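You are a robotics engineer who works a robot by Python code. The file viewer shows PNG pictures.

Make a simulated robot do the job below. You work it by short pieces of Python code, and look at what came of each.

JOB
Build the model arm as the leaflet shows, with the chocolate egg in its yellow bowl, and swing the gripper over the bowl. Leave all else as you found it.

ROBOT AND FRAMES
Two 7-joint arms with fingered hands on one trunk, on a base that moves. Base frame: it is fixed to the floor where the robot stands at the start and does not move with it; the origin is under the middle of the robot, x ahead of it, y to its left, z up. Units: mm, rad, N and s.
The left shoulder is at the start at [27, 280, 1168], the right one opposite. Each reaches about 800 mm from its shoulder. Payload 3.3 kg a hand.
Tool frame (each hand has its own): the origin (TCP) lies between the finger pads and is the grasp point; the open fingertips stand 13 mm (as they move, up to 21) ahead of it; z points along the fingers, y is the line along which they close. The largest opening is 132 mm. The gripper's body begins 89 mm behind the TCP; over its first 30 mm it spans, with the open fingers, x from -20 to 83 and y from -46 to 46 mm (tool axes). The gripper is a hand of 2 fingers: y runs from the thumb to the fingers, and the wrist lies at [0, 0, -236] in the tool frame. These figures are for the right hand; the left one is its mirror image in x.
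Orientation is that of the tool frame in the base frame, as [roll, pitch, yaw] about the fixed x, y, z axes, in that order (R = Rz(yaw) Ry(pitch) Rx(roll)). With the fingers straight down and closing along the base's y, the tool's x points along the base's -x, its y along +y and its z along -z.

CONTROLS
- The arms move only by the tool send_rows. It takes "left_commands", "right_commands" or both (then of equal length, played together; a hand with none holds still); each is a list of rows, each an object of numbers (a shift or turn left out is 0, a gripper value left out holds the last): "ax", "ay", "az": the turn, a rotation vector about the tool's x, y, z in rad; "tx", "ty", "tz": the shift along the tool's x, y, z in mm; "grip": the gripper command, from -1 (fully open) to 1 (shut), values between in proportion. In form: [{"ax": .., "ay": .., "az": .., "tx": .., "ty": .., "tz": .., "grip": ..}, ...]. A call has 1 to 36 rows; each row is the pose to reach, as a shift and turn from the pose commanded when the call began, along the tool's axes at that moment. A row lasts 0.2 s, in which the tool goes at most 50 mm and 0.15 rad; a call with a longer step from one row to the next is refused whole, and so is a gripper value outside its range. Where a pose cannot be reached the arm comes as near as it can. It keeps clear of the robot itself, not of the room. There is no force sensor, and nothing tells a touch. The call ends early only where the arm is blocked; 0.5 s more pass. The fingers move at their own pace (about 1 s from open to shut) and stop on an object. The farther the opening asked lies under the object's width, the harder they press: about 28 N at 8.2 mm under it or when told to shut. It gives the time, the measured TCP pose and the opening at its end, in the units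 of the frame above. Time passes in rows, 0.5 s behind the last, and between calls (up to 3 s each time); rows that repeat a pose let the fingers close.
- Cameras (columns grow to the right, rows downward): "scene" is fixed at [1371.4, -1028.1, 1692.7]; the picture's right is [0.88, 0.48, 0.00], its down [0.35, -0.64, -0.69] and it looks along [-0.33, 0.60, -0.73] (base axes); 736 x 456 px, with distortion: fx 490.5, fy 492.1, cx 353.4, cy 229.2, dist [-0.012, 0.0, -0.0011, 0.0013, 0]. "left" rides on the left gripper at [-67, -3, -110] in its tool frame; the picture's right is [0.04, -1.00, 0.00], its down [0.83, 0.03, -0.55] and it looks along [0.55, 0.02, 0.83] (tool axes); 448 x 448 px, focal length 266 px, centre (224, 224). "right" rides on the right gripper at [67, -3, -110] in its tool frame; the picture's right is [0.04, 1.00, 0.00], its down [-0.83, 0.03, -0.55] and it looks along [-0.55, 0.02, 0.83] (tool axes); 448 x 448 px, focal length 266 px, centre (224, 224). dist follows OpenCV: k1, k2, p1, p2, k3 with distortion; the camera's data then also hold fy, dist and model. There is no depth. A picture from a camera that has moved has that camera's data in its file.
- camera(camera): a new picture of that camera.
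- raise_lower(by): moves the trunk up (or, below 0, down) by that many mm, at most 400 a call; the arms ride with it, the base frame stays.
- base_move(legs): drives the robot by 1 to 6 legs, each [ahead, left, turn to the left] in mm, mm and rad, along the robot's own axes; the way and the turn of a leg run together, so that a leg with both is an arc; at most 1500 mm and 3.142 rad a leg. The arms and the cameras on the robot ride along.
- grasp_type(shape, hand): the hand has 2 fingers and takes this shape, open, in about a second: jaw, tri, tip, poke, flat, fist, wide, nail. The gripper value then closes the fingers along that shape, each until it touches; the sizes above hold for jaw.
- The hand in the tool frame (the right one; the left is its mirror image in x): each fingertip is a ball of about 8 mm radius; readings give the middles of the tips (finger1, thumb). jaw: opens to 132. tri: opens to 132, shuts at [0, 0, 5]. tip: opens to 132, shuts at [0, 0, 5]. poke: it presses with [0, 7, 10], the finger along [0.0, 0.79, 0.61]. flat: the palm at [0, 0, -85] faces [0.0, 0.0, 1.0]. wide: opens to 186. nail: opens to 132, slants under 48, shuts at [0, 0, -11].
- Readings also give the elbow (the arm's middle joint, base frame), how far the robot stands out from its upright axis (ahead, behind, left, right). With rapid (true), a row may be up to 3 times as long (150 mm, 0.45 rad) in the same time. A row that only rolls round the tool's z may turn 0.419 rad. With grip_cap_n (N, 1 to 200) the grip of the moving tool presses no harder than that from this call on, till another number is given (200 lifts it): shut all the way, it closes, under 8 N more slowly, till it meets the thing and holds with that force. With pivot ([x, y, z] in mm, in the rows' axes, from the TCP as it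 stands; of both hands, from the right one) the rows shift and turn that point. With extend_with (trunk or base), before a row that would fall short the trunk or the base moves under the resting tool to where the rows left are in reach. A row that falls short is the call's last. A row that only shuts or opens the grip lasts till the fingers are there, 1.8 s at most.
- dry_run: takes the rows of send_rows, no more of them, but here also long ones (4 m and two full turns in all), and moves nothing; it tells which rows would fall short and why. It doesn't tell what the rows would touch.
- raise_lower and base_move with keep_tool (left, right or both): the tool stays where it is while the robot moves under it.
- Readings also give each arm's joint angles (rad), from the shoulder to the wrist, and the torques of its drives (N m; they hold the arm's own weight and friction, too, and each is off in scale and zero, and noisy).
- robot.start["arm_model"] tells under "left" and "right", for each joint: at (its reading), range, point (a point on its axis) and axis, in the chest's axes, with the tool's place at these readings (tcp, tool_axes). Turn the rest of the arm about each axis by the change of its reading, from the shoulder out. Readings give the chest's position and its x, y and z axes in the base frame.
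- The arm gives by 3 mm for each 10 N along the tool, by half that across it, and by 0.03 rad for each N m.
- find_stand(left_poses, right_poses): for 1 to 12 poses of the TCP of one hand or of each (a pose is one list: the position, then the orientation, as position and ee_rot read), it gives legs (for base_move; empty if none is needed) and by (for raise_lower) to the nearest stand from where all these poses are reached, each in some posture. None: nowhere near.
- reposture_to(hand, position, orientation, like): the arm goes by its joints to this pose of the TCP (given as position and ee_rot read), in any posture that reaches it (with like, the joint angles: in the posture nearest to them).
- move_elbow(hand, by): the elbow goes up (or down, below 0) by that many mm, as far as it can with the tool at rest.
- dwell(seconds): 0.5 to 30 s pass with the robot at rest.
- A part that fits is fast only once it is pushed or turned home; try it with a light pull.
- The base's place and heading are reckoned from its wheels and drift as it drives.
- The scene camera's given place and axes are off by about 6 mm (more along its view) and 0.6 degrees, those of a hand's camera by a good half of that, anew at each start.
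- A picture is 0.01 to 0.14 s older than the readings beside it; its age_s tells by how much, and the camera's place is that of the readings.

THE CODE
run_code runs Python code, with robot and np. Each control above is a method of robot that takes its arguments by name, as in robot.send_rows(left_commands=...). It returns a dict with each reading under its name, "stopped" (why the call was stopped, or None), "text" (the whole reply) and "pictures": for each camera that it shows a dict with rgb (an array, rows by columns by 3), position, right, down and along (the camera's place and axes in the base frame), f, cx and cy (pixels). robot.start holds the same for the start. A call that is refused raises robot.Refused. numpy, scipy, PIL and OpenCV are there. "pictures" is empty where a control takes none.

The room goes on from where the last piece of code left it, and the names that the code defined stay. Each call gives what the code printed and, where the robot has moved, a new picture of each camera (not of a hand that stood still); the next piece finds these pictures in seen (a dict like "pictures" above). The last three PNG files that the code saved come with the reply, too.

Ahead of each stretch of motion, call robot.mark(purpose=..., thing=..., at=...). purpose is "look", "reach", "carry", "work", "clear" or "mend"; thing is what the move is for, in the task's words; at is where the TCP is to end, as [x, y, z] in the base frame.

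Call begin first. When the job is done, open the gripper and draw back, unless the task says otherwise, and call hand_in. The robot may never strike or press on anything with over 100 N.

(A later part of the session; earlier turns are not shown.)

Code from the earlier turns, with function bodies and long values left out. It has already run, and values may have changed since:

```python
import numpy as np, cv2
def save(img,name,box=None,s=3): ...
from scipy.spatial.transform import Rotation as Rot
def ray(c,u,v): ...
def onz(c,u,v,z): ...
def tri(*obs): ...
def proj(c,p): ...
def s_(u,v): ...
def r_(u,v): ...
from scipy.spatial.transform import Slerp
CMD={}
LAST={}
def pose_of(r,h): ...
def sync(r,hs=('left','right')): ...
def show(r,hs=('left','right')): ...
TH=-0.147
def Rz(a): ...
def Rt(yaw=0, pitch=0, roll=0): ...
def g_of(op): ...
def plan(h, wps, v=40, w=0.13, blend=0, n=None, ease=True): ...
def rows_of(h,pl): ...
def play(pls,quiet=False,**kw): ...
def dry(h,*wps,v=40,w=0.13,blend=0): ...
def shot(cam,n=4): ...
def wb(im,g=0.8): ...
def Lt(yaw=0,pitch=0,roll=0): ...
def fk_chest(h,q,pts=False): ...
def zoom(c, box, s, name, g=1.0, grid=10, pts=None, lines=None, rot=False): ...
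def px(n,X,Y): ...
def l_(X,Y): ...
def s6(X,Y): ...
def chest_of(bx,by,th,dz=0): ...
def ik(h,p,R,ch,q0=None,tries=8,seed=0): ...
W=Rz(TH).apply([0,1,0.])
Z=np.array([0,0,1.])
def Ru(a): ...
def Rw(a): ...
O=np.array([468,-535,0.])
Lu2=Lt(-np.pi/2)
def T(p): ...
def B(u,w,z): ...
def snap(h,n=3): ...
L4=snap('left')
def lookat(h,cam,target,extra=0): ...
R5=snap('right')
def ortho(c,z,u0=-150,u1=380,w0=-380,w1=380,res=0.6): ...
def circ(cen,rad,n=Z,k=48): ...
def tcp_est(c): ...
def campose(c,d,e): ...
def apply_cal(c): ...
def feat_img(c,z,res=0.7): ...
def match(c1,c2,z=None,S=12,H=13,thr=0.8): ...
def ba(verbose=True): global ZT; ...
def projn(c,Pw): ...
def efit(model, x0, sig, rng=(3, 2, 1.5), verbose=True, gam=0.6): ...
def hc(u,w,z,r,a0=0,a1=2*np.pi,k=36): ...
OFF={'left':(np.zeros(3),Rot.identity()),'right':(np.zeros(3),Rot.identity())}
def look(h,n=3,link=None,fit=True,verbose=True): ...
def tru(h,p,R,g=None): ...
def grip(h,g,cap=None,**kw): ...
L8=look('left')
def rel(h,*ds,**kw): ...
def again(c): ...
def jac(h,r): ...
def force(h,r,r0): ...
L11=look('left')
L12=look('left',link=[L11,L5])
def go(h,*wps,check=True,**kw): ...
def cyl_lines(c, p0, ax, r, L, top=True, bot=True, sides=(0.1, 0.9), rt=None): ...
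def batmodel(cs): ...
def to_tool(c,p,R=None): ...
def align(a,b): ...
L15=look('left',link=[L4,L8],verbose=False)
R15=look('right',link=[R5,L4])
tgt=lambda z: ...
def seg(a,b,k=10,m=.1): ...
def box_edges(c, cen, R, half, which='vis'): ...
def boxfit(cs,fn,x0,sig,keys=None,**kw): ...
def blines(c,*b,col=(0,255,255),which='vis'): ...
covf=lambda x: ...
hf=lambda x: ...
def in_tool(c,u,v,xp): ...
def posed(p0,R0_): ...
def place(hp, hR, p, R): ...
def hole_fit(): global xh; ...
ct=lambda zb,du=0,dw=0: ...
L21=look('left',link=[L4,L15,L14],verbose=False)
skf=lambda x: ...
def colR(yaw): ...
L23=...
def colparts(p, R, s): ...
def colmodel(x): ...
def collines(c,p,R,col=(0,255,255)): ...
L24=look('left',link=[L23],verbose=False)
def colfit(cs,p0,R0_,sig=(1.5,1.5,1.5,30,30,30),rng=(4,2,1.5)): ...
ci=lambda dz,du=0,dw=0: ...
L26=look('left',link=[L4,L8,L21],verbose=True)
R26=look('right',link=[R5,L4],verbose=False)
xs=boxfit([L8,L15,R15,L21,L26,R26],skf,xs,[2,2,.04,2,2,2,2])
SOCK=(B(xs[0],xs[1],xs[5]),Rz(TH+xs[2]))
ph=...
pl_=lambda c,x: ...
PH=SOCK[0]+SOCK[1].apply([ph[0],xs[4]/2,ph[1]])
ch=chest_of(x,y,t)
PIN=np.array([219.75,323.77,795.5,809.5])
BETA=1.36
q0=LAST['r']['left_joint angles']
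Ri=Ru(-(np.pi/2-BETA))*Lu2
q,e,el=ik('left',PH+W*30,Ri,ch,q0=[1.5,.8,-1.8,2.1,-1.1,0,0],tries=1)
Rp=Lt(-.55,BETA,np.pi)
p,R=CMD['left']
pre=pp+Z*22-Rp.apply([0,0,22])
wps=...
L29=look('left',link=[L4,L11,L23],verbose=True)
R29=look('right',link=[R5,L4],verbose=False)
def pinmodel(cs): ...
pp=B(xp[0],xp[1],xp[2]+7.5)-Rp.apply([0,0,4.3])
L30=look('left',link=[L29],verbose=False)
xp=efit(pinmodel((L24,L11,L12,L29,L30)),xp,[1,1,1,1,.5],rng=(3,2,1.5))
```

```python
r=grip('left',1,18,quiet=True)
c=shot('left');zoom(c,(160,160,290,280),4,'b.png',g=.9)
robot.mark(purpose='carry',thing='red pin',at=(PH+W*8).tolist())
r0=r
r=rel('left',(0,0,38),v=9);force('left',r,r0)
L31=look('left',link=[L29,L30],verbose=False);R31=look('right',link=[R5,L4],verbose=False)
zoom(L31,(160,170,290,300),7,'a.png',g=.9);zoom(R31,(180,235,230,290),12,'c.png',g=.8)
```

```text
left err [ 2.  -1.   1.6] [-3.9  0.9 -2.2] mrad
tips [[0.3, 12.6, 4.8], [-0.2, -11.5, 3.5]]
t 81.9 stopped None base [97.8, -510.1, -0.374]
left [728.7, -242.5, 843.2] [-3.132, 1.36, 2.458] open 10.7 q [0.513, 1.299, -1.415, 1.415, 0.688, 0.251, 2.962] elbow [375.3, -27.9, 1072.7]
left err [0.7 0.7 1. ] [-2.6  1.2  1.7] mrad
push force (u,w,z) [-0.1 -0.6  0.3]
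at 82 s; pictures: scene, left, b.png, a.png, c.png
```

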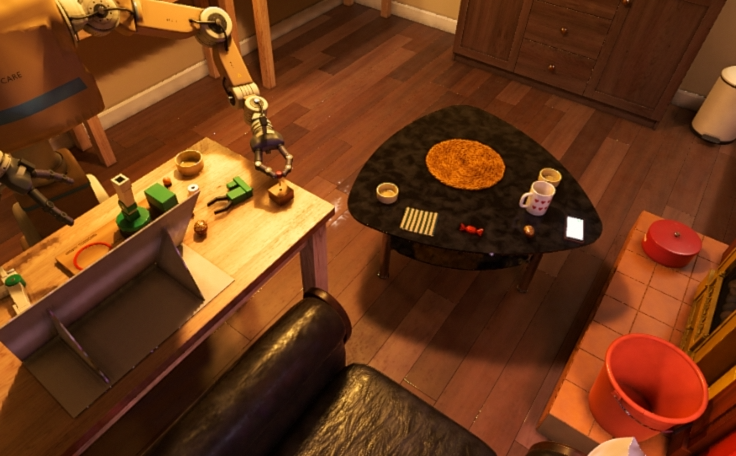

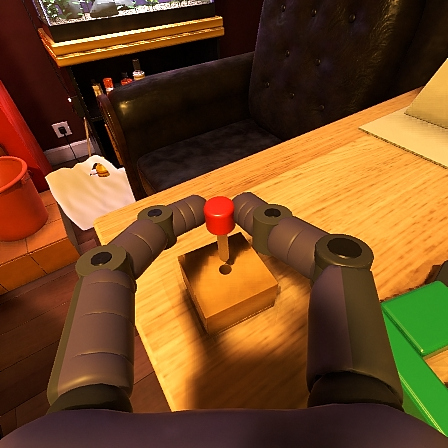

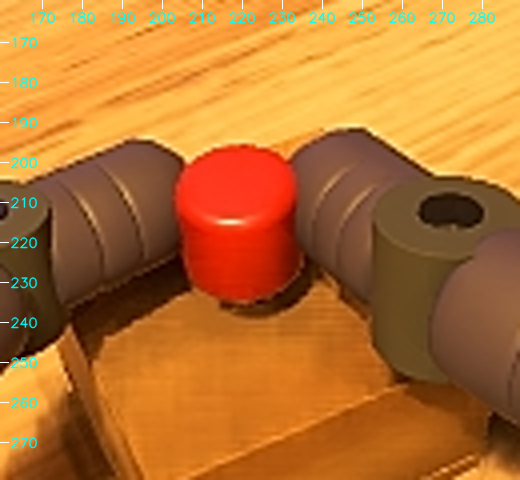

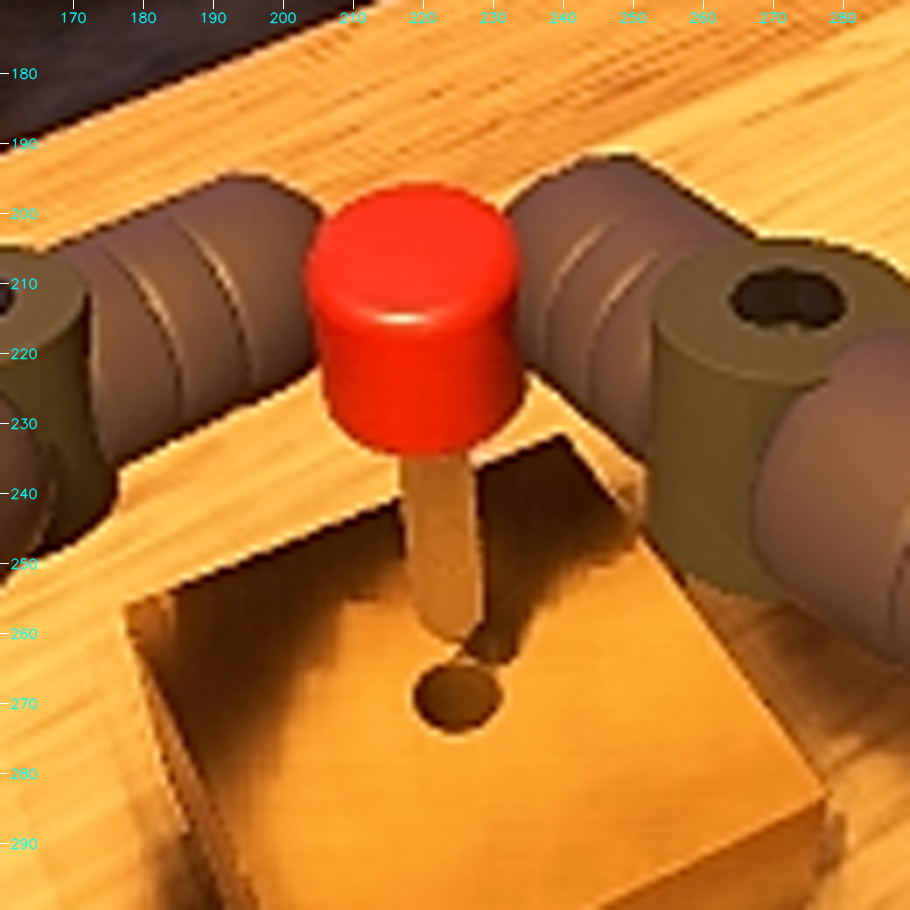

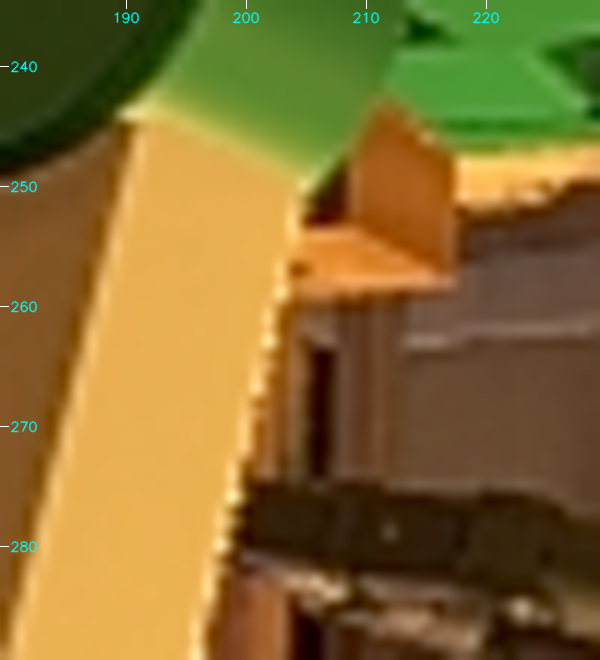

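```python
def pinfit(cs,p0,a0,L,sigL=.1,sig=(1,1,1,30,30),rng=(3,2,1.5),rparts=('shaft',),srange=(.15,.85)):
    # p0: centre of the head's inner face; a0: direction to the tip
    e1=np.cross(a0,[.3,.5,.8]);e1/=np.linalg.norm(e1);e2=np.cross(a0,e1)
    def pose(x):
        a=a0+(x[3]*e1+x[4]*e2)*1e-3;return p0+x[:3],a/np.linalg.norm(a),L+x[5]
    def m(x):
        p,a,l=pose(x);out=[]
        for c in cs:
            if c['hand']=='left':
                out+=cyl_lines(c,p,-a,7.95,13,sides=(.1,.5),rt=7.65)
                out+=cyl_lines(c,p+a*(l-1.5),-a,2.95,l-1.5,top=False,bot=False,sides=(.1,.5))
                d=c['position']-p;d=d-a*(d@a);d/=np.linalg.norm(d);s=np.cross(a,d)
                out.append((c,np.array([p+a*(l-1)+2.3*(np.cos(t)*d+np.sin(t)*s) for t in np.linspace(-.9,.9,8)])))
            else: out+=cyl_lines(c,p+a*l,-a,2.95,l,top=False,bot=False,sides=srange)
        return out
    x=efit(m,np.zeros(6),[*sig,sigL],rng=rng);return pose(x)
def pinlines(c,p,a,l,col=(0,255,255)): return [(x,col) for _,x in cyl_lines(c,p,-a,7.95,13,sides=(0,1))+cyl_lines(c,p+a*l,-a,2.95,l,top=False,sides=(0,1))]
print('tip from two views',T(tri((L31,224,259.3),(R31,206,263.2))[0]))
p0=B(xp[0],xp[1],xp[2])+(L31['P']-L30['P'])
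pp_,pa_,pl=pinfit([L31],p0,-Z,34,sigL=2,rng=(4,2,1.5));print(T(pp_),T(O+pa_)*100,pl)
zoom(L31,(180,180,270,280),7,'a.png',g=.9,lines=pinlines(L31,pp_,pa_,pl))
pin_hp=L31['R'].inv().apply(pp_-L31['P']);pin_ha=L31['R'].inv().apply(pa_)
xs=boxfit([L8,L15,R15,L21,L26,R26],skf,xs,[2,2,.04,2,2,2,2]);SOCK=(B(xs[0],xs[1],xs[5]),Rz(TH+xs[2]))
PH=SOCK[0]+SOCK[1].apply([ph[0],xs[4]/2,ph[1]]);SY=SOCK[1].apply([0,1,0]);SX=SOCK[1].apply([1,0,0])
def pinpose(s,dz=0,du=0,tilt=0):
    # tip s mm outside the socket's face; tilt raises the head
    R0_=Rz(xs[2])*Ru(-(np.pi/2-BETA))*Lu2;a=-SY*np.cos(tilt)-Z*np.sin(tilt)
    R=align(R0_.apply(pin_ha),a)*R0_
    return tru('left',PH+SY*s+Z*dz+SX*du-a*pl-R.apply(pin_hp),R)
p,R=CMD['left'];Rf=pinpose(0)[1];print((R.inv()*Rf).as_rotvec(),(R.inv()*Rf).magnitude())
# go the way round that unwinds joint 7
Rmid=Lt(-.9,.75,np.pi)*Rot.from_euler('z',np.pi/2)
for sg in (1,-1):
    Rmid=Lt(-1.0,.75,np.pi)*Rot.from_euler('z',sg*np.pi/2)
    wps=[(p+Z*15,R),(B(140,230,890),Rmid),pinpose(50,32)]
    d=dry('left',*wps,pinpose(3,20),pinpose(3),pinpose(-32),blend=.7)
```

```text
tip from two views [214.6 326.9 805.5]
fit [0.21, 1.33, -0.63, 9.32, 19.6, -1.59] med res 0.17
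[218.8 325.4 833.2] [   0.1   -2.2 -100. ] 32.40749347232553
fit [14.53, 2.06, 0.01, 31.52, 27.57, 835.91, 23.51] med res 0.24
[-1.2  0.9 -1.9] 2.4345755923018935
left hand would fall short: row 27, 28, 29, 30, 31, 32, 33, 34, 35, 36 (row 27: joint 4 at its end (1 is at the shoulder); short by 4.0 mm and 2.304 rad; another posture of the arm reaches the last pose; with extend_with the robot looks for a place from which the rows are in reach)
left fingertips at the last pose, as now bent (base frame): [[473.0, -511.0, 823.0], [499.0, -514.0, 824.0]]
left hand would fall short: row 7, 8, 9, 10, 11, 12, 13, 14, 15, 16, 17, 18, 19, 20, 21, 22, 23, 24, 25 (row 7: joint 5, 7 at its end (1 is at the shoulder); short by 5.0 mm and 0.052 rad; another posture of the arm reaches the last pose; with extend_with the robot looks for a place from which the rows are in reach)
left fingertips at the last pose, as now bent (base frame): [[473.0, -511.0, 823.0], [499.0, -514.0, 824.0]]
at 82 s; pictures: scene, a.png
```

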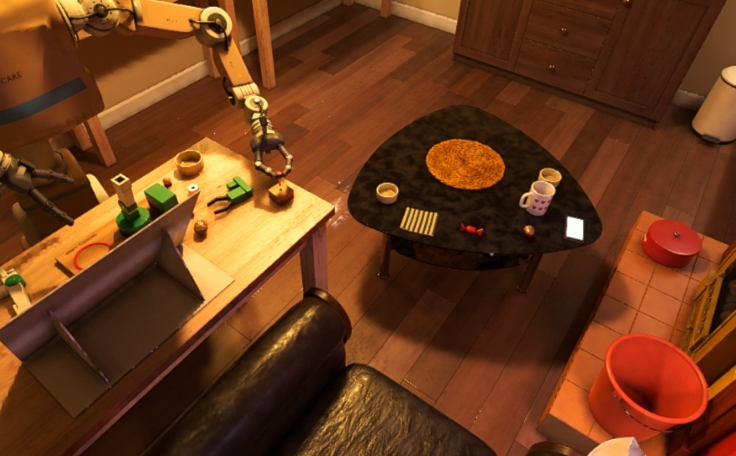

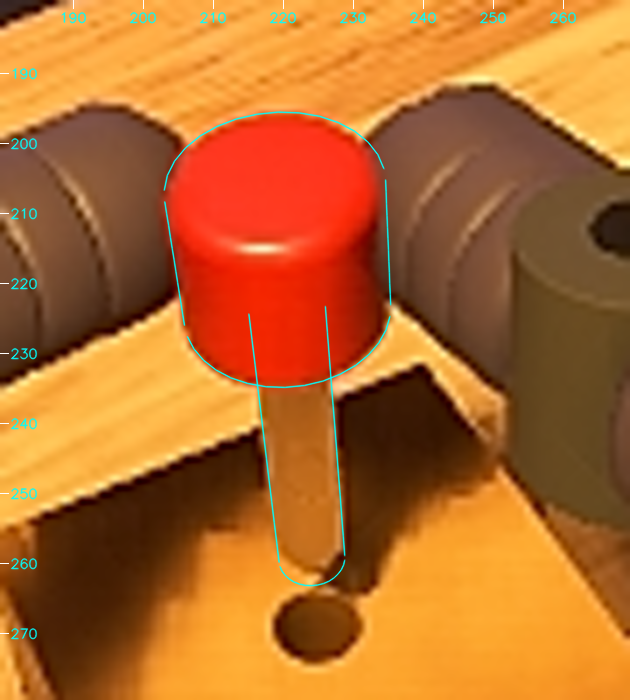

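```python
pl=30.5
def fkw(h,q,ch):
    p,R=fk_chest(h,q);return ch[1]@(p+[3,0,-2.5])+ch[0],Rot.from_matrix(ch[1]@R)
def curch():
    r=LAST['r'];return np.array(r['chest position'],float),np.array(r['chest axes']).T
def jpath(h,pf,Rf,qguess,n=8,lift=0,q0=None,start=None):
    ch=curch();q0=np.array(q0 if q0 is not None else LAST['r'][h+'_joint angles']);q1,e,_=ik(h,pf,Rf,ch,q0=qguess,tries=1)
    print('q0',q0.round(2).tolist(),'q1',q1.round(2).tolist(),'err',round(e,1))
    out=[]
    for t in np.arange(1,n)/n:
        p,R=fkw(h,q0+(q1-q0)*t,ch);out.append((p+Z*lift*np.sin(np.pi*t),R))
    return out+[(pf,Rf)]
pf_,Rf,_=pinpose(50,32)
wps=jpath('left',pf_,Rf,[1.62,.57,-1.76,1.99,-1.19,-.07,.05],lift=15)
for p_,R_ in wps: print(T(p_),T(O+R_.apply([0,0,1])).round(2).tolist())
d=dry('left',*wps,pinpose(3,20),pinpose(3),pinpose(-30),blend=.7);print(len(plan('left',wps,40,.145)))
```

```text
q0 [0.51, 1.3, -1.42, 1.42, 0.69, 0.25, 2.96] q1 [1.74, 0.8, -1.79, 2.15, -1.2, 0.02, -0.0] err 0.0
[215.5 247.  833.4] [0.74, -0.61, -0.29]
[198.4 166.2 835.3] [0.6, -0.72, -0.36]
[165.6  96.5 843.5] [0.42, -0.79, -0.44]
[122.   47.1 851.9] [0.24, -0.81, -0.53]
[ 75.8  23.8 856.1] [0.08, -0.76, -0.64]
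[ 37.   28.2 855.3] [-0.03, -0.64, -0.77]
[ 14.6  57.9 853.6] [-0.06, -0.45, -0.89]
[ 13.6 106.8 859. ] [0.0, -0.22, -0.98]
left hand would fall short: row 26, 27, 28, 29, 30, 31, 32, 33, 34 (row 26: the arm would meet the robot's body; short by 3.0 mm and 2.601 rad; another posture of the arm reaches the last pose; with extend_with the robot looks for a place from which the rows are in reach)
left fingertips at the last pose, as now bent (base frame): [[473.0, -511.0, 823.0], [499.0, -514.0, 824.0]]
29
at 82 s; pictures: scene
```

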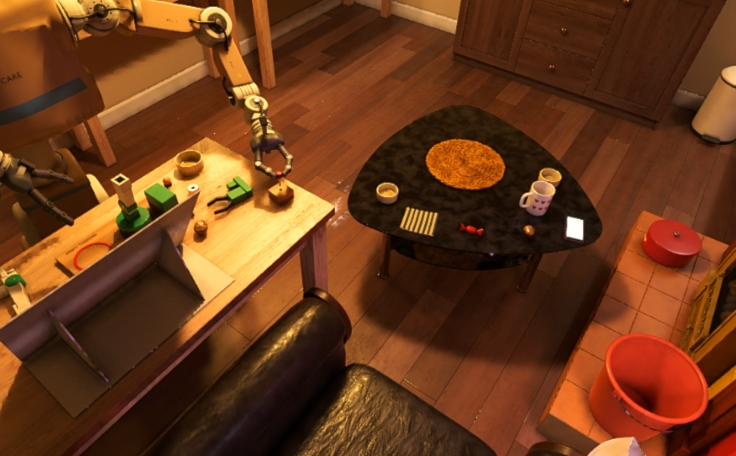

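```python
def rows_of(h,pl):
    p0,R0_=CMD[h];rows=[];prev=np.zeros(3)
    for p,R,g in pl:
        t=R0_.inv().apply(p-p0);a=(R0_.inv()*R).as_rotvec();n=np.linalg.norm(a)
        if n>1e-6:
            b=a-2*np.pi*a/n
            if np.linalg.norm(b-prev)<np.linalg.norm(a-prev): a=b
        prev=a
        rows.append(dict(tx=float(t[0]),ty=float(t[1]),tz=float(t[2]),ax=float(a[0]),ay=float(a[1]),az=float(a[2]),grip=float(g)))
    return rows
p,R=CMD['left']
ts=np.arange(1,9)/8
wps2=[(p+(pf_-p)*t+Z*38*np.sin(np.pi*t)**.8*(t<1),R_) for t,(_,R_) in zip(ts,wps)]
d=dry('left',*wps2,pinpose(3,20),pinpose(3),pinpose(-30),blend=.7)
rw=rows_of('left',plan('left',wps2,40,.14,.7));A=np.array([[x['ax'],x['ay'],x['az']] for x in rw]);print(len(rw),np.linalg.norm(np.diff(A,axis=0),axis=1).round(2).tolist())
```

```text
every row is in reach
left fingertips at the last pose, as now bent (base frame): [[473.0, -511.0, 823.0], [499.0, -514.0, 824.0]]
30 [0.14, 0.14, 0.14, 0.14, 0.14, 0.14, 0.14, 0.14, 0.14, 0.14, 0.14, 0.14, 0.14, 0.14, 0.14, 0.14, 0.14, 0.14, 0.14, 0.14, 0.14, 0.14, 0.14, 0.14, 0.15, 0.15, 0.15, 0.15, 0.08]
at 82 s; pictures: scene
```

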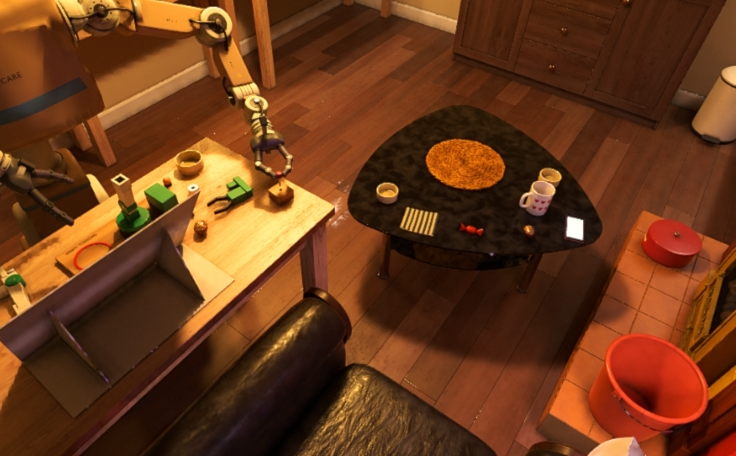

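```python
def lowest(h,pl):
    s=-1 if h=='left' else 1
    K=np.array([[s*88,0,-110],[0,50,-50],[0,-50,-50],[0,0,14],[0,46,-110],[0,-46,-110],[-s*48,0,-200],[s*48,0,-200],[0,48,-200],[0,-48,-200]])
    return np.array([T(min((p+R.apply(k) for k in K),key=lambda v:v[2])) for p,R,g in pl])
print(lowest('left',plan('left',wps2,40,.135,.7))[::3])
r=go('left',*wps2,v=40,w=.135,blend=.7)
L32=look('left',link=[L4,L8,L26],verbose=True);R32=look('right',link=[R5,L4],verbose=False)
pa0=L32['R'].apply(pin_ha);pp0=L32['P']+L32['R'].apply(pin_hp)
zoom(L32,(160,170,290,330),6,'a.png',g=.8,lines=pinlines(L32,pp0,pa0,pl));q=proj(R32,pp0+pa0*15)
zoom(R32,(q[0]-25,q[1]-22,q[0]+30,q[1]+22),18,'b.png',g=.7,lines=pinlines(R32,pp0,pa0,pl))
```

```text
[[220.7 313.6 843.1]
 [189.8 280.  862.4]
 [ 89.3 285.4 870.1]
 [ 79.2 281.6 872.5]
 [ 77.1 275.8 875.4]
 [ 80.4 265.2 879.3]
 [ 78.3 167.3 876.6]
 [ 60.2 149.8 871.5]
 [ 43.  133.2 864.3]
 [ 26.6 117.1 854.4]
 [ 13.6 103.8 845.4]]
t 88.6 stopped None base [97.8, -510.1, -0.374]
left [499.3, -431.6, 859.1] [-3.139, -0.224, -1.726] open 10.5 q [1.709, 0.817, -1.712, 2.154, -1.253, 0.017, -0.012] elbow [502.7, -164.4, 1180.4]
left err [ 2.2 -0.3  0.1] [-3.3 -0.8 -2.7] mrad
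matches 55; matches 7; matches 9; ZT 759.7+-0.3 L [-3.5 -1.4 -3.8  4.3  4.4  3.8] [0.2 0.2 0.3 0.6 0.5 0.7] R [-4.6 -0.8  2.1 -8.7 -7.4  7.2] [0.5 0.5 0.5 0.9 0.9 0.8]
med px 0.09 manual rms 0.3 e [[-0.5, -0.8, -0.0, 0.3, 0.2, -0.5], [0.6, 0.3, -0.1, 0.0, 0.0, 0.0], [-0.1, -0.0, 0.3, 0.3, 0.1, 1.0]]
left true TCP [ 15.7 106.4 860.4] off [-2.1  0.7 -1.4] [3.  2.6 2.3]
at 89 s; pictures: scene, left, a.png, b.png
```

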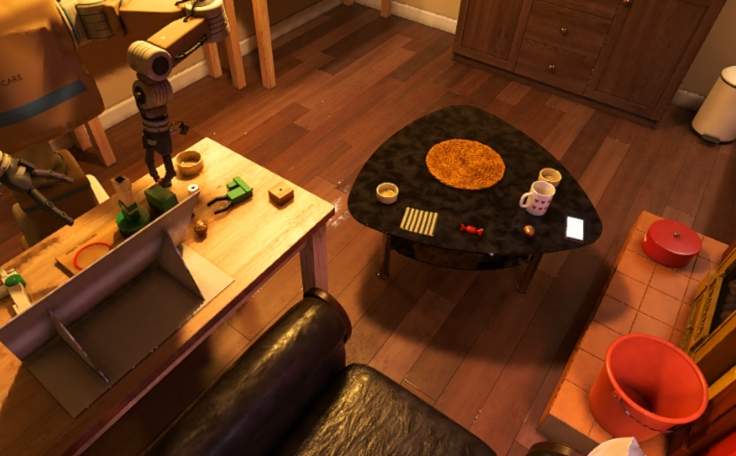

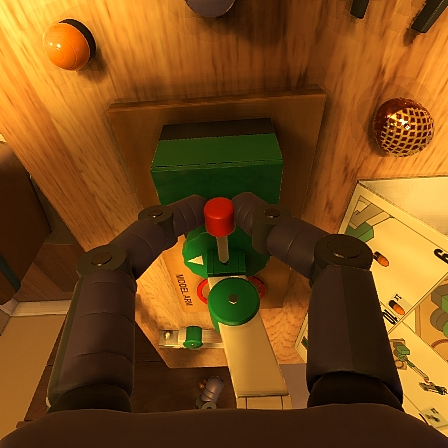

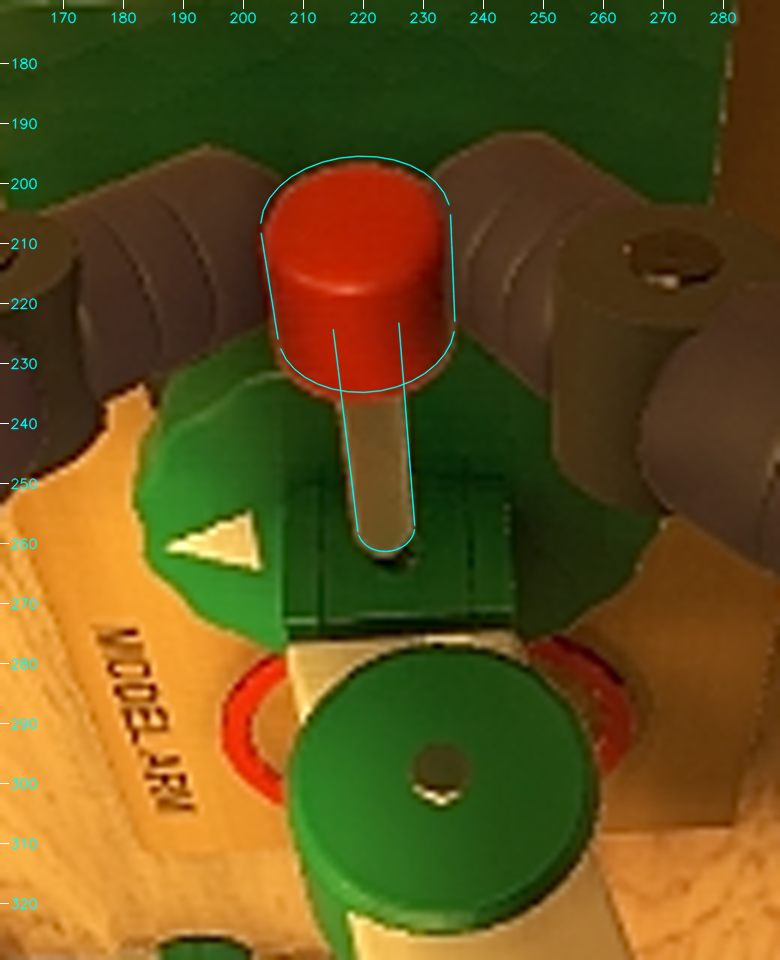

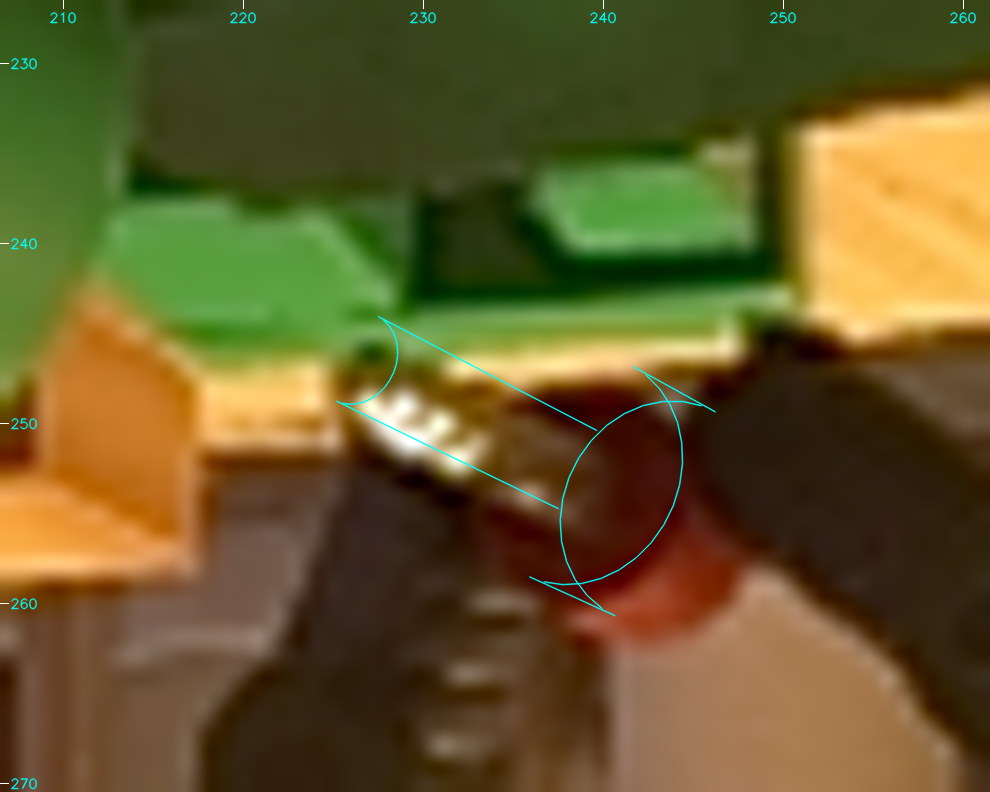

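```python
R32=dict(R32);R32['rgb']=shot('right',8)['rgb'];R32.pop('fim',None)
pp1,pa1,pl1=pinfit([L32,R32],pp0+Z*1.3,pa0,pl,sigL=1.5,sig=(1.5,1.5,1.5,40,40),rng=(2,1.5,1.2),srange=(.1,.6))
print(T(pp1)-T(pp0),T(O+pa1)*100,pl1,'tip',T(pp1+pa1*pl1),'hole',T(PH))
zoom(L32,(190,185,260,275),9,'a.png',g=.8,lines=pinlines(L32,pp1,pa1,pl1))
zoom(R32,(q[0]-18,q[1]-14,q[0]+22,q[1]+16),24,'b.png',g=.5,lines=pinlines(R32,pp1,pa1,pl1));zoom(R32,(q[0]-18,q[1]-14,q[0]+22,q[1]+16),24,'c.png',g=.5)
```

```text
fit [-0.53, -0.41, -0.76, -2.86, -37.73, 0.4] med res 0.29
[-0.5 -0.5  0.5] [  2.2 -99.9   3.6] 30.896554320895103 tip [ 14.9  65.1 859. ] hole [ 14.5  15.8 825. ]
at 89 s; pictures: a.png, b.png, c.png
```

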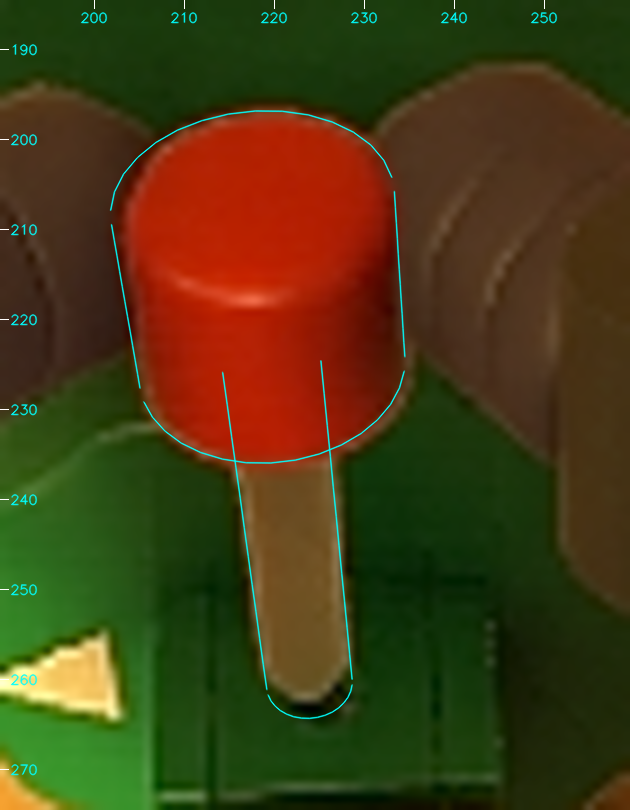

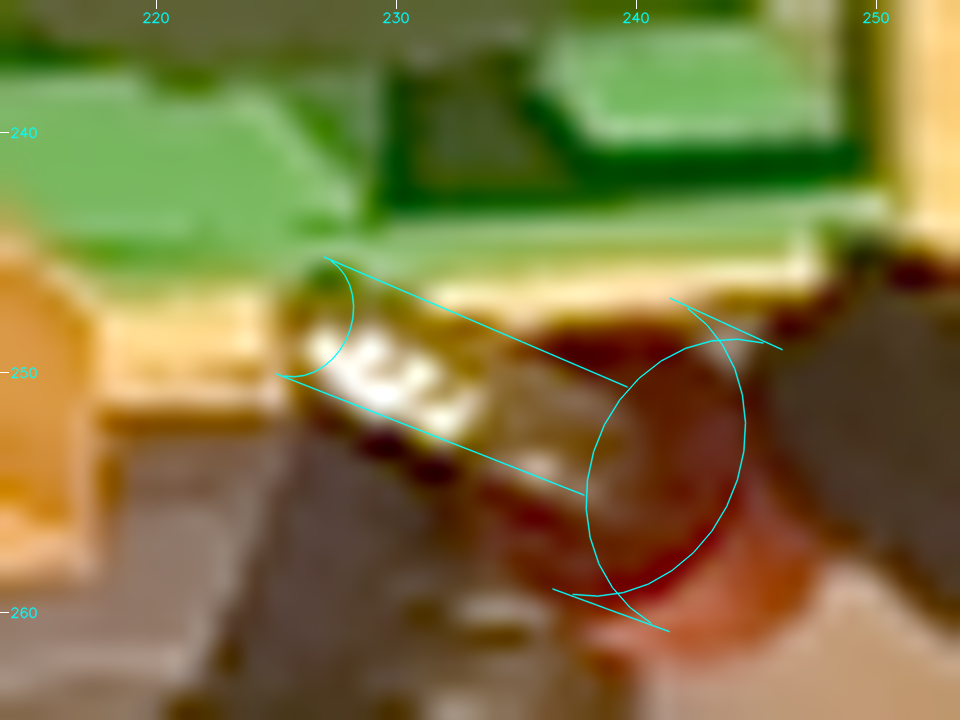

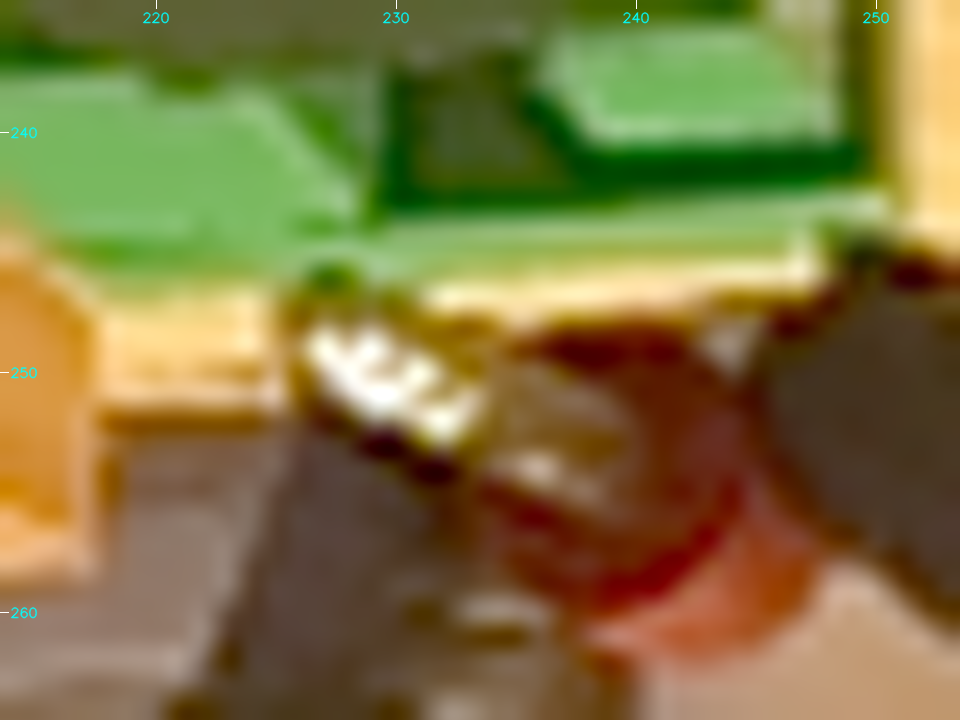

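```python
a=tri((L32,223.7,257.2),(R32,227.5,248.5));b=tri((L32,220.3,226.0),(R32,238.2,253.7));print(T(a[0]),a[1],T(b[0]),b[1],'model root',T(pp1),proj(L32,pp1))
d=a[0]-b[0];print(T(O+d/np.linalg.norm(d))*100,np.linalg.norm(d))
print('initial model',T(pp0),T(O+pa0)*100)
```

```text
[ 14.9  68.8 859.2] [0.1, 0.1] [ 14.7  96.1 858.9] [0.2, 0.2] model root [ 14.2  96.  857.9] [219.6 225. ]
[   0.7 -100.     1.2] 27.34491473928111
initial model [ 14.7  96.5 857.4] [   0.9 -100.     0. ]
at 89 s; pictures: none, as the robot has not moved
```

```python
pl=30.3;ax=(a[0]-B(14.5,96.1,858.6));ax/=np.linalg.norm(ax)
pin_ha=L32['R'].inv().apply(ax);pin_hp=L32['R'].inv().apply(a[0]-ax*27.3-L32['P'])
r=go('left',pinpose(12,30),pinpose(3.5,20),pinpose(2.7,0),v=13,blend=.5);r0=r
L33=look('left',link=[L32,L4],verbose=False);R33=again(R32)
pa0=L33['R'].apply(pin_ha);pp0=L33['P']+L33['R'].apply(pin_hp);print('tip - hole',T(pp0+pa0*pl)-T(PH),T(O+pa0)*100)
zoom(L33,(180,185,270,295),9,'a.png',g=.6,lines=pinlines(L33,pp0,pa0,pl)+[(circ(PH,3.5,SY),(255,255,0))]+blines(L33,*skf(xs),col=(255,0,255)))
zoom(R33,(195,175,255,235),14,'b.png',g=.5,lines=pinlines(R33,pp0,pa0,pl))
```

```text
t 90.3 stopped None base [97.8, -510.1, -0.374]
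left [491.1, -480.1, 827.7] [-3.141, -0.199, -1.727] open 10.4 q [1.607, 0.604, -1.791, 2.0, -1.171, -0.096, 0.016] elbow [514.4, -220.4, 1173.9]
left err [ 1.3 -2.1  2.1] [-0.1 -3.7  0.3] mrad
tip - hole [ 0.3  2.1 -0.1] [   1.2 -100.    -0.3]
at 90 s; pictures: scene, left, a.png, b.png
```

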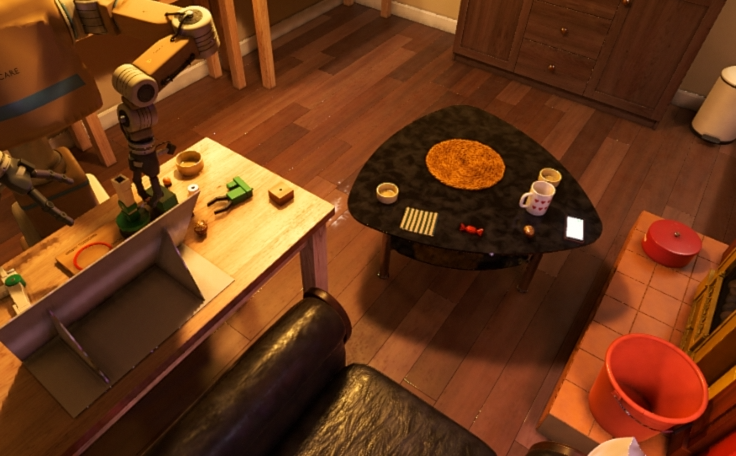

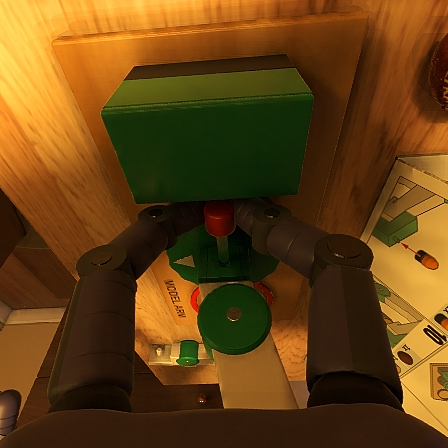

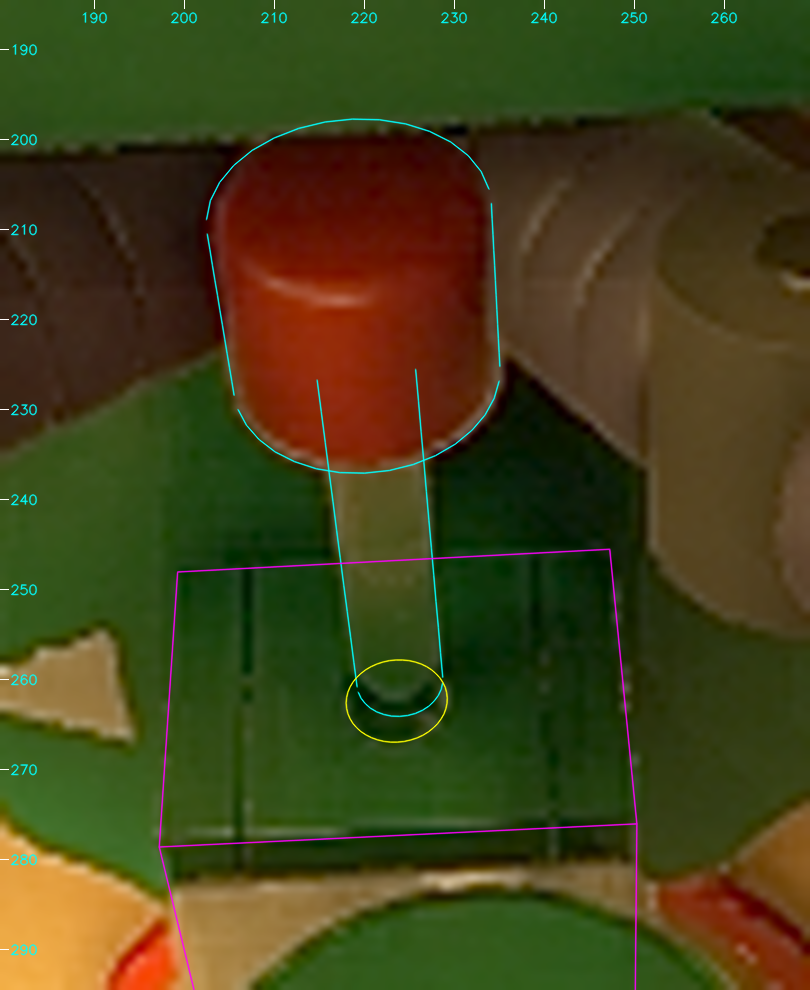

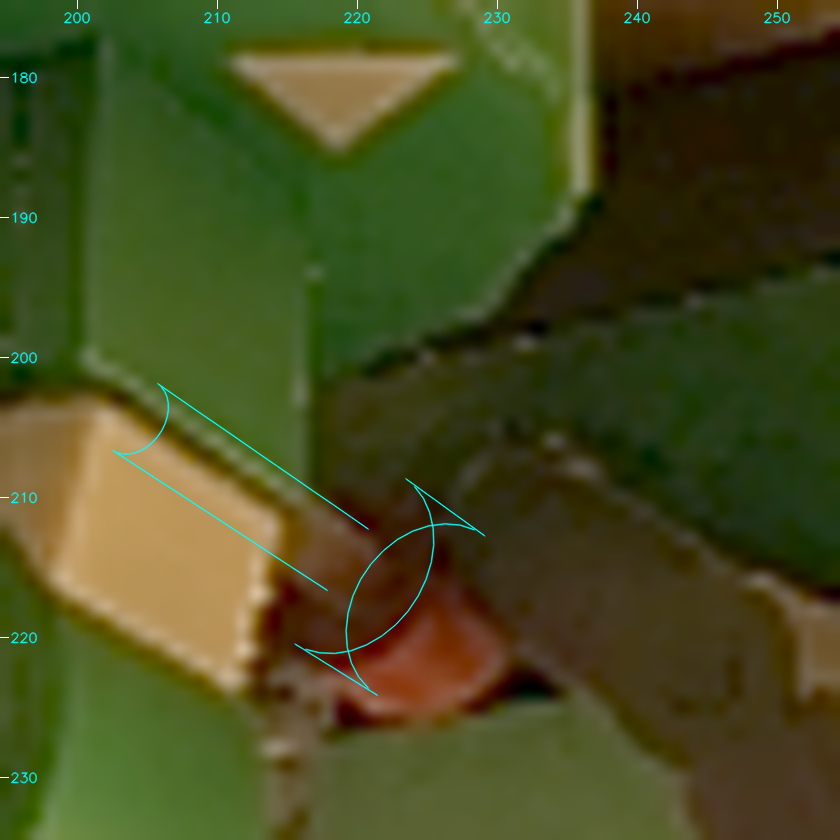

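```python
robot.mark(purpose='work',thing='red pin',at=pinpose(-30)[0].tolist())
r=go('left',pinpose(-12,-.3),v=4,ease=False);force('left',r,r0)
L34=look('left',fit=False)
pa0=L34['R'].apply(pin_ha);pp0=L34['P']+L34['R'].apply(pin_hp);print('tip - hole',T(pp0+pa0*pl)-T(PH))
zoom(L34,(180,185,270,295),7,'a.png',g=.6,lines=pinlines(L34,pp0,pa0,pl)+[(circ(PH,3.5,SY),(255,255,0))])
```

```text
t 91.4 stopped None base [97.8, -510.1, -0.374]
left [489.5, -492.9, 826.3] [-3.141, -0.199, -1.727] open 10.4 q [1.602, 0.559, -1.785, 1.976, -1.173, -0.099, 0.04] elbow [516.9, -236.7, 1170.9]
left err [ 1.9 -1.   1. ] [ 2.2 -5.6  1.5] mrad
push force (u,w,z) [-0.5  0.1  0.1]
left true TCP [ 15.4  45.1 826.1] off [-2.2  0.7 -0.8] [-1.7  5.8 -2.1]
tip - hole [  0.  -11.3  -1. ]
at 91 s; pictures: scene, left, a.png
```

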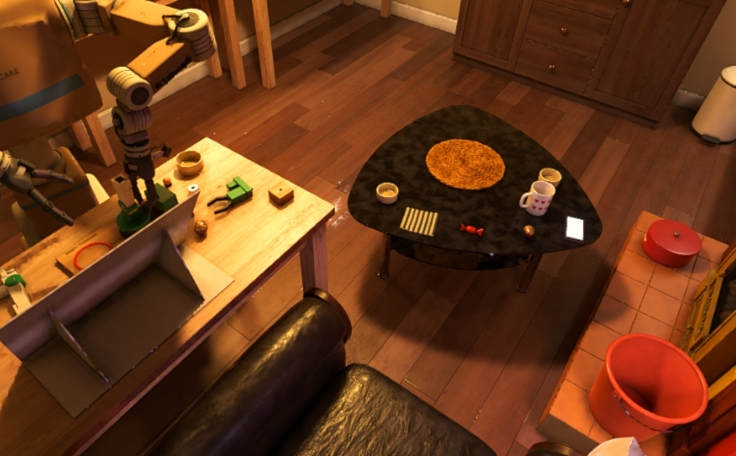

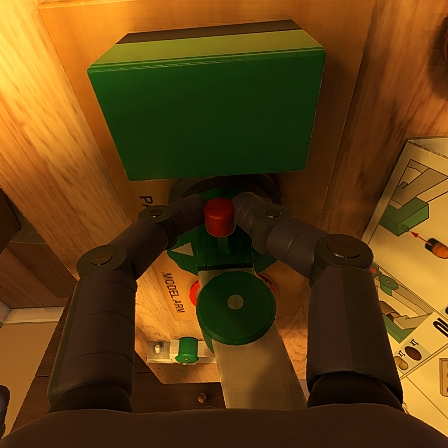

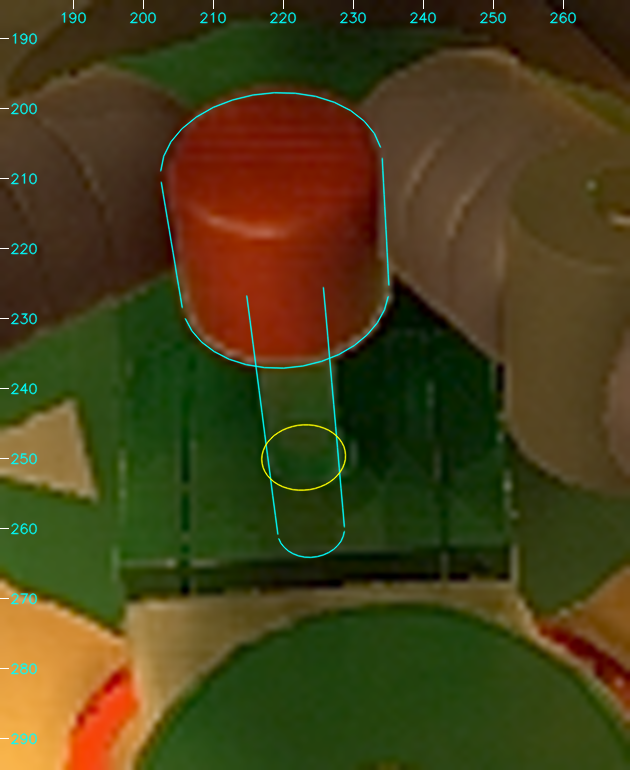

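```python
r0=r
r=go('left',pinpose(-26,-.1),pinpose(-32,-.1),v=5,ease=False);force('left',r,r0)
L35=look('left',fit=False);R35=again(R32)
pa0=L35['R'].apply(pin_ha);pp0=L35['P']+L35['R'].apply(pin_hp);print('tip - hole',T(pp0+pa0*pl)-T(PH))
zoom(L35,(180,185,270,295),7,'a.png',g=.55,lines=pinlines(L35,pp0,pa0,pl)[:4]+blines(L35,*skf(xs),col=(255,0,255)))
zoom(R35,(165,170,235,235),12,'b.png',g=.5)
```

```text
t 92.7 stopped None base [97.8, -510.1, -0.374]
left [486.2, -511.6, 826.1] [3.136, -0.2, -1.735] open 10.4 q [1.597, 0.492, -1.773, 1.92, -1.178, -0.08, 0.045] elbow [519.5, -255.1, 1168.7]
left err [1.2 0.8 0. ] [ 4.6 -0.8 -4.6] mrad
push force (u,w,z) [-0.7 -4.1  2.6]
left true TCP [ 15.   25.5 826.4] off [-1.5 -0.4 -0.3] [-3.9  0.5  4.1]
tip - hole [ -0.7 -30.9  -0.6]
at 93 s; pictures: scene, left, a.png, b.png
```

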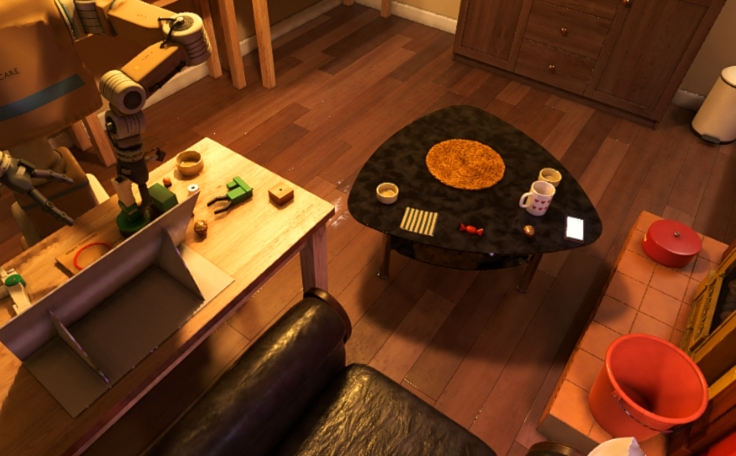

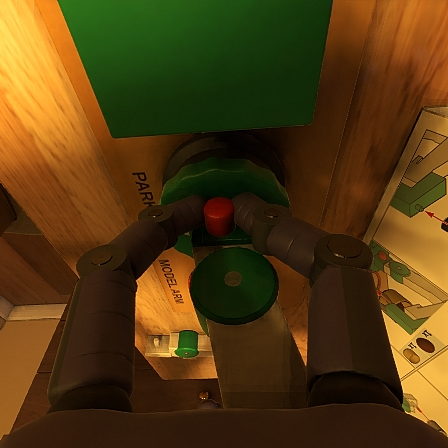

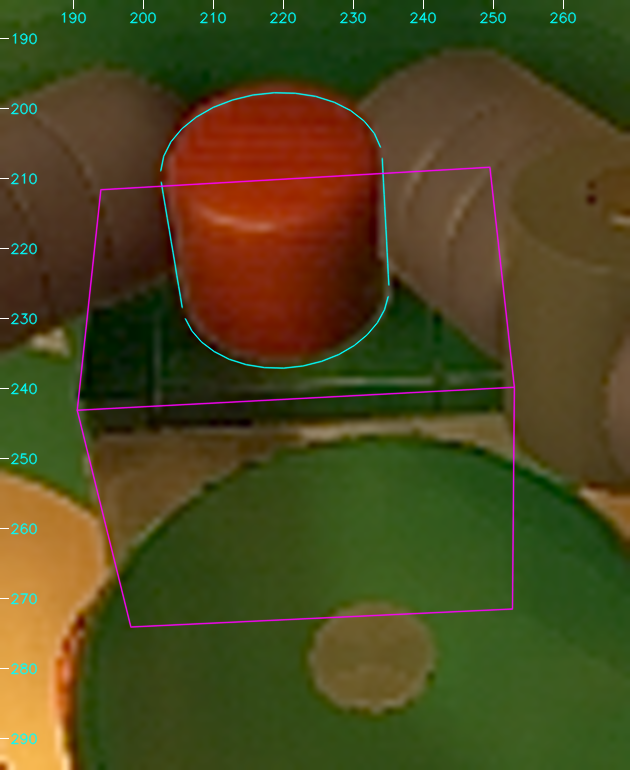

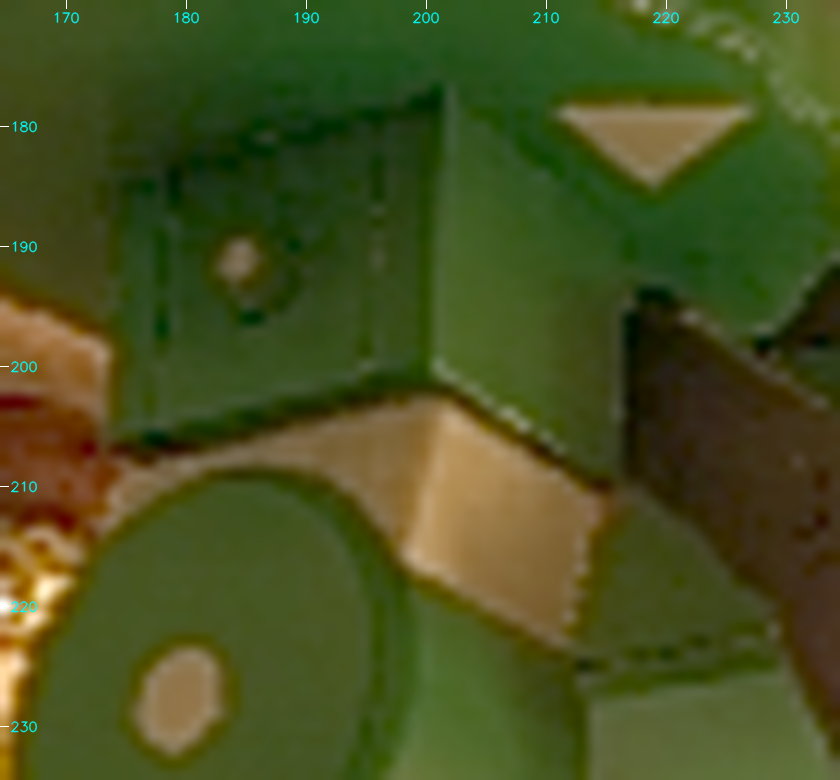

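```python
r=go('left',pinpose(-34,-.3));force('left',r,r0);Ra_=again(R32)
r=go('left',pinpose(-28.3,-.3),v=3,ease=False);force('left',r,r0);Rb2=again(R32)
zoom(Ra_,(165,170,235,235),9,'a.png',g=.5);zoom(Rb2,(165,170,235,235),9,'b.png',g=.5)
```

```text
t 93.2 stopped None base [97.8, -510.0, -0.374]
left [486.4, -511.9, 825.9] [3.138, -0.203, -1.724] open 10.5 q [1.595, 0.489, -1.772, 1.918, -1.178, -0.087, 0.058] elbow [513.4, -259.1, 1166.4]
left err [ 1.   3.6 -0.4] [3.5 3.1 0.7] mrad
push force (u,w,z) [ 1.  -8.9  0.7]
t 94.3 stopped None base [97.8, -510.2, -0.374]
left [487.1, -512.6, 826.2] [-3.137, -0.204, -1.728] open 10.4 q [1.597, 0.499, -1.772, 1.934, -1.178, -0.098, 0.059] elbow [516.9, -256.8, 1169.0]
left err [ 0.9 -2.7 -0.1] [ 1.2 -4.7 -1.7] mrad
push force (u,w,z) [0.2 1.  2.8]
at 94 s; pictures: scene, a.png, b.png
```

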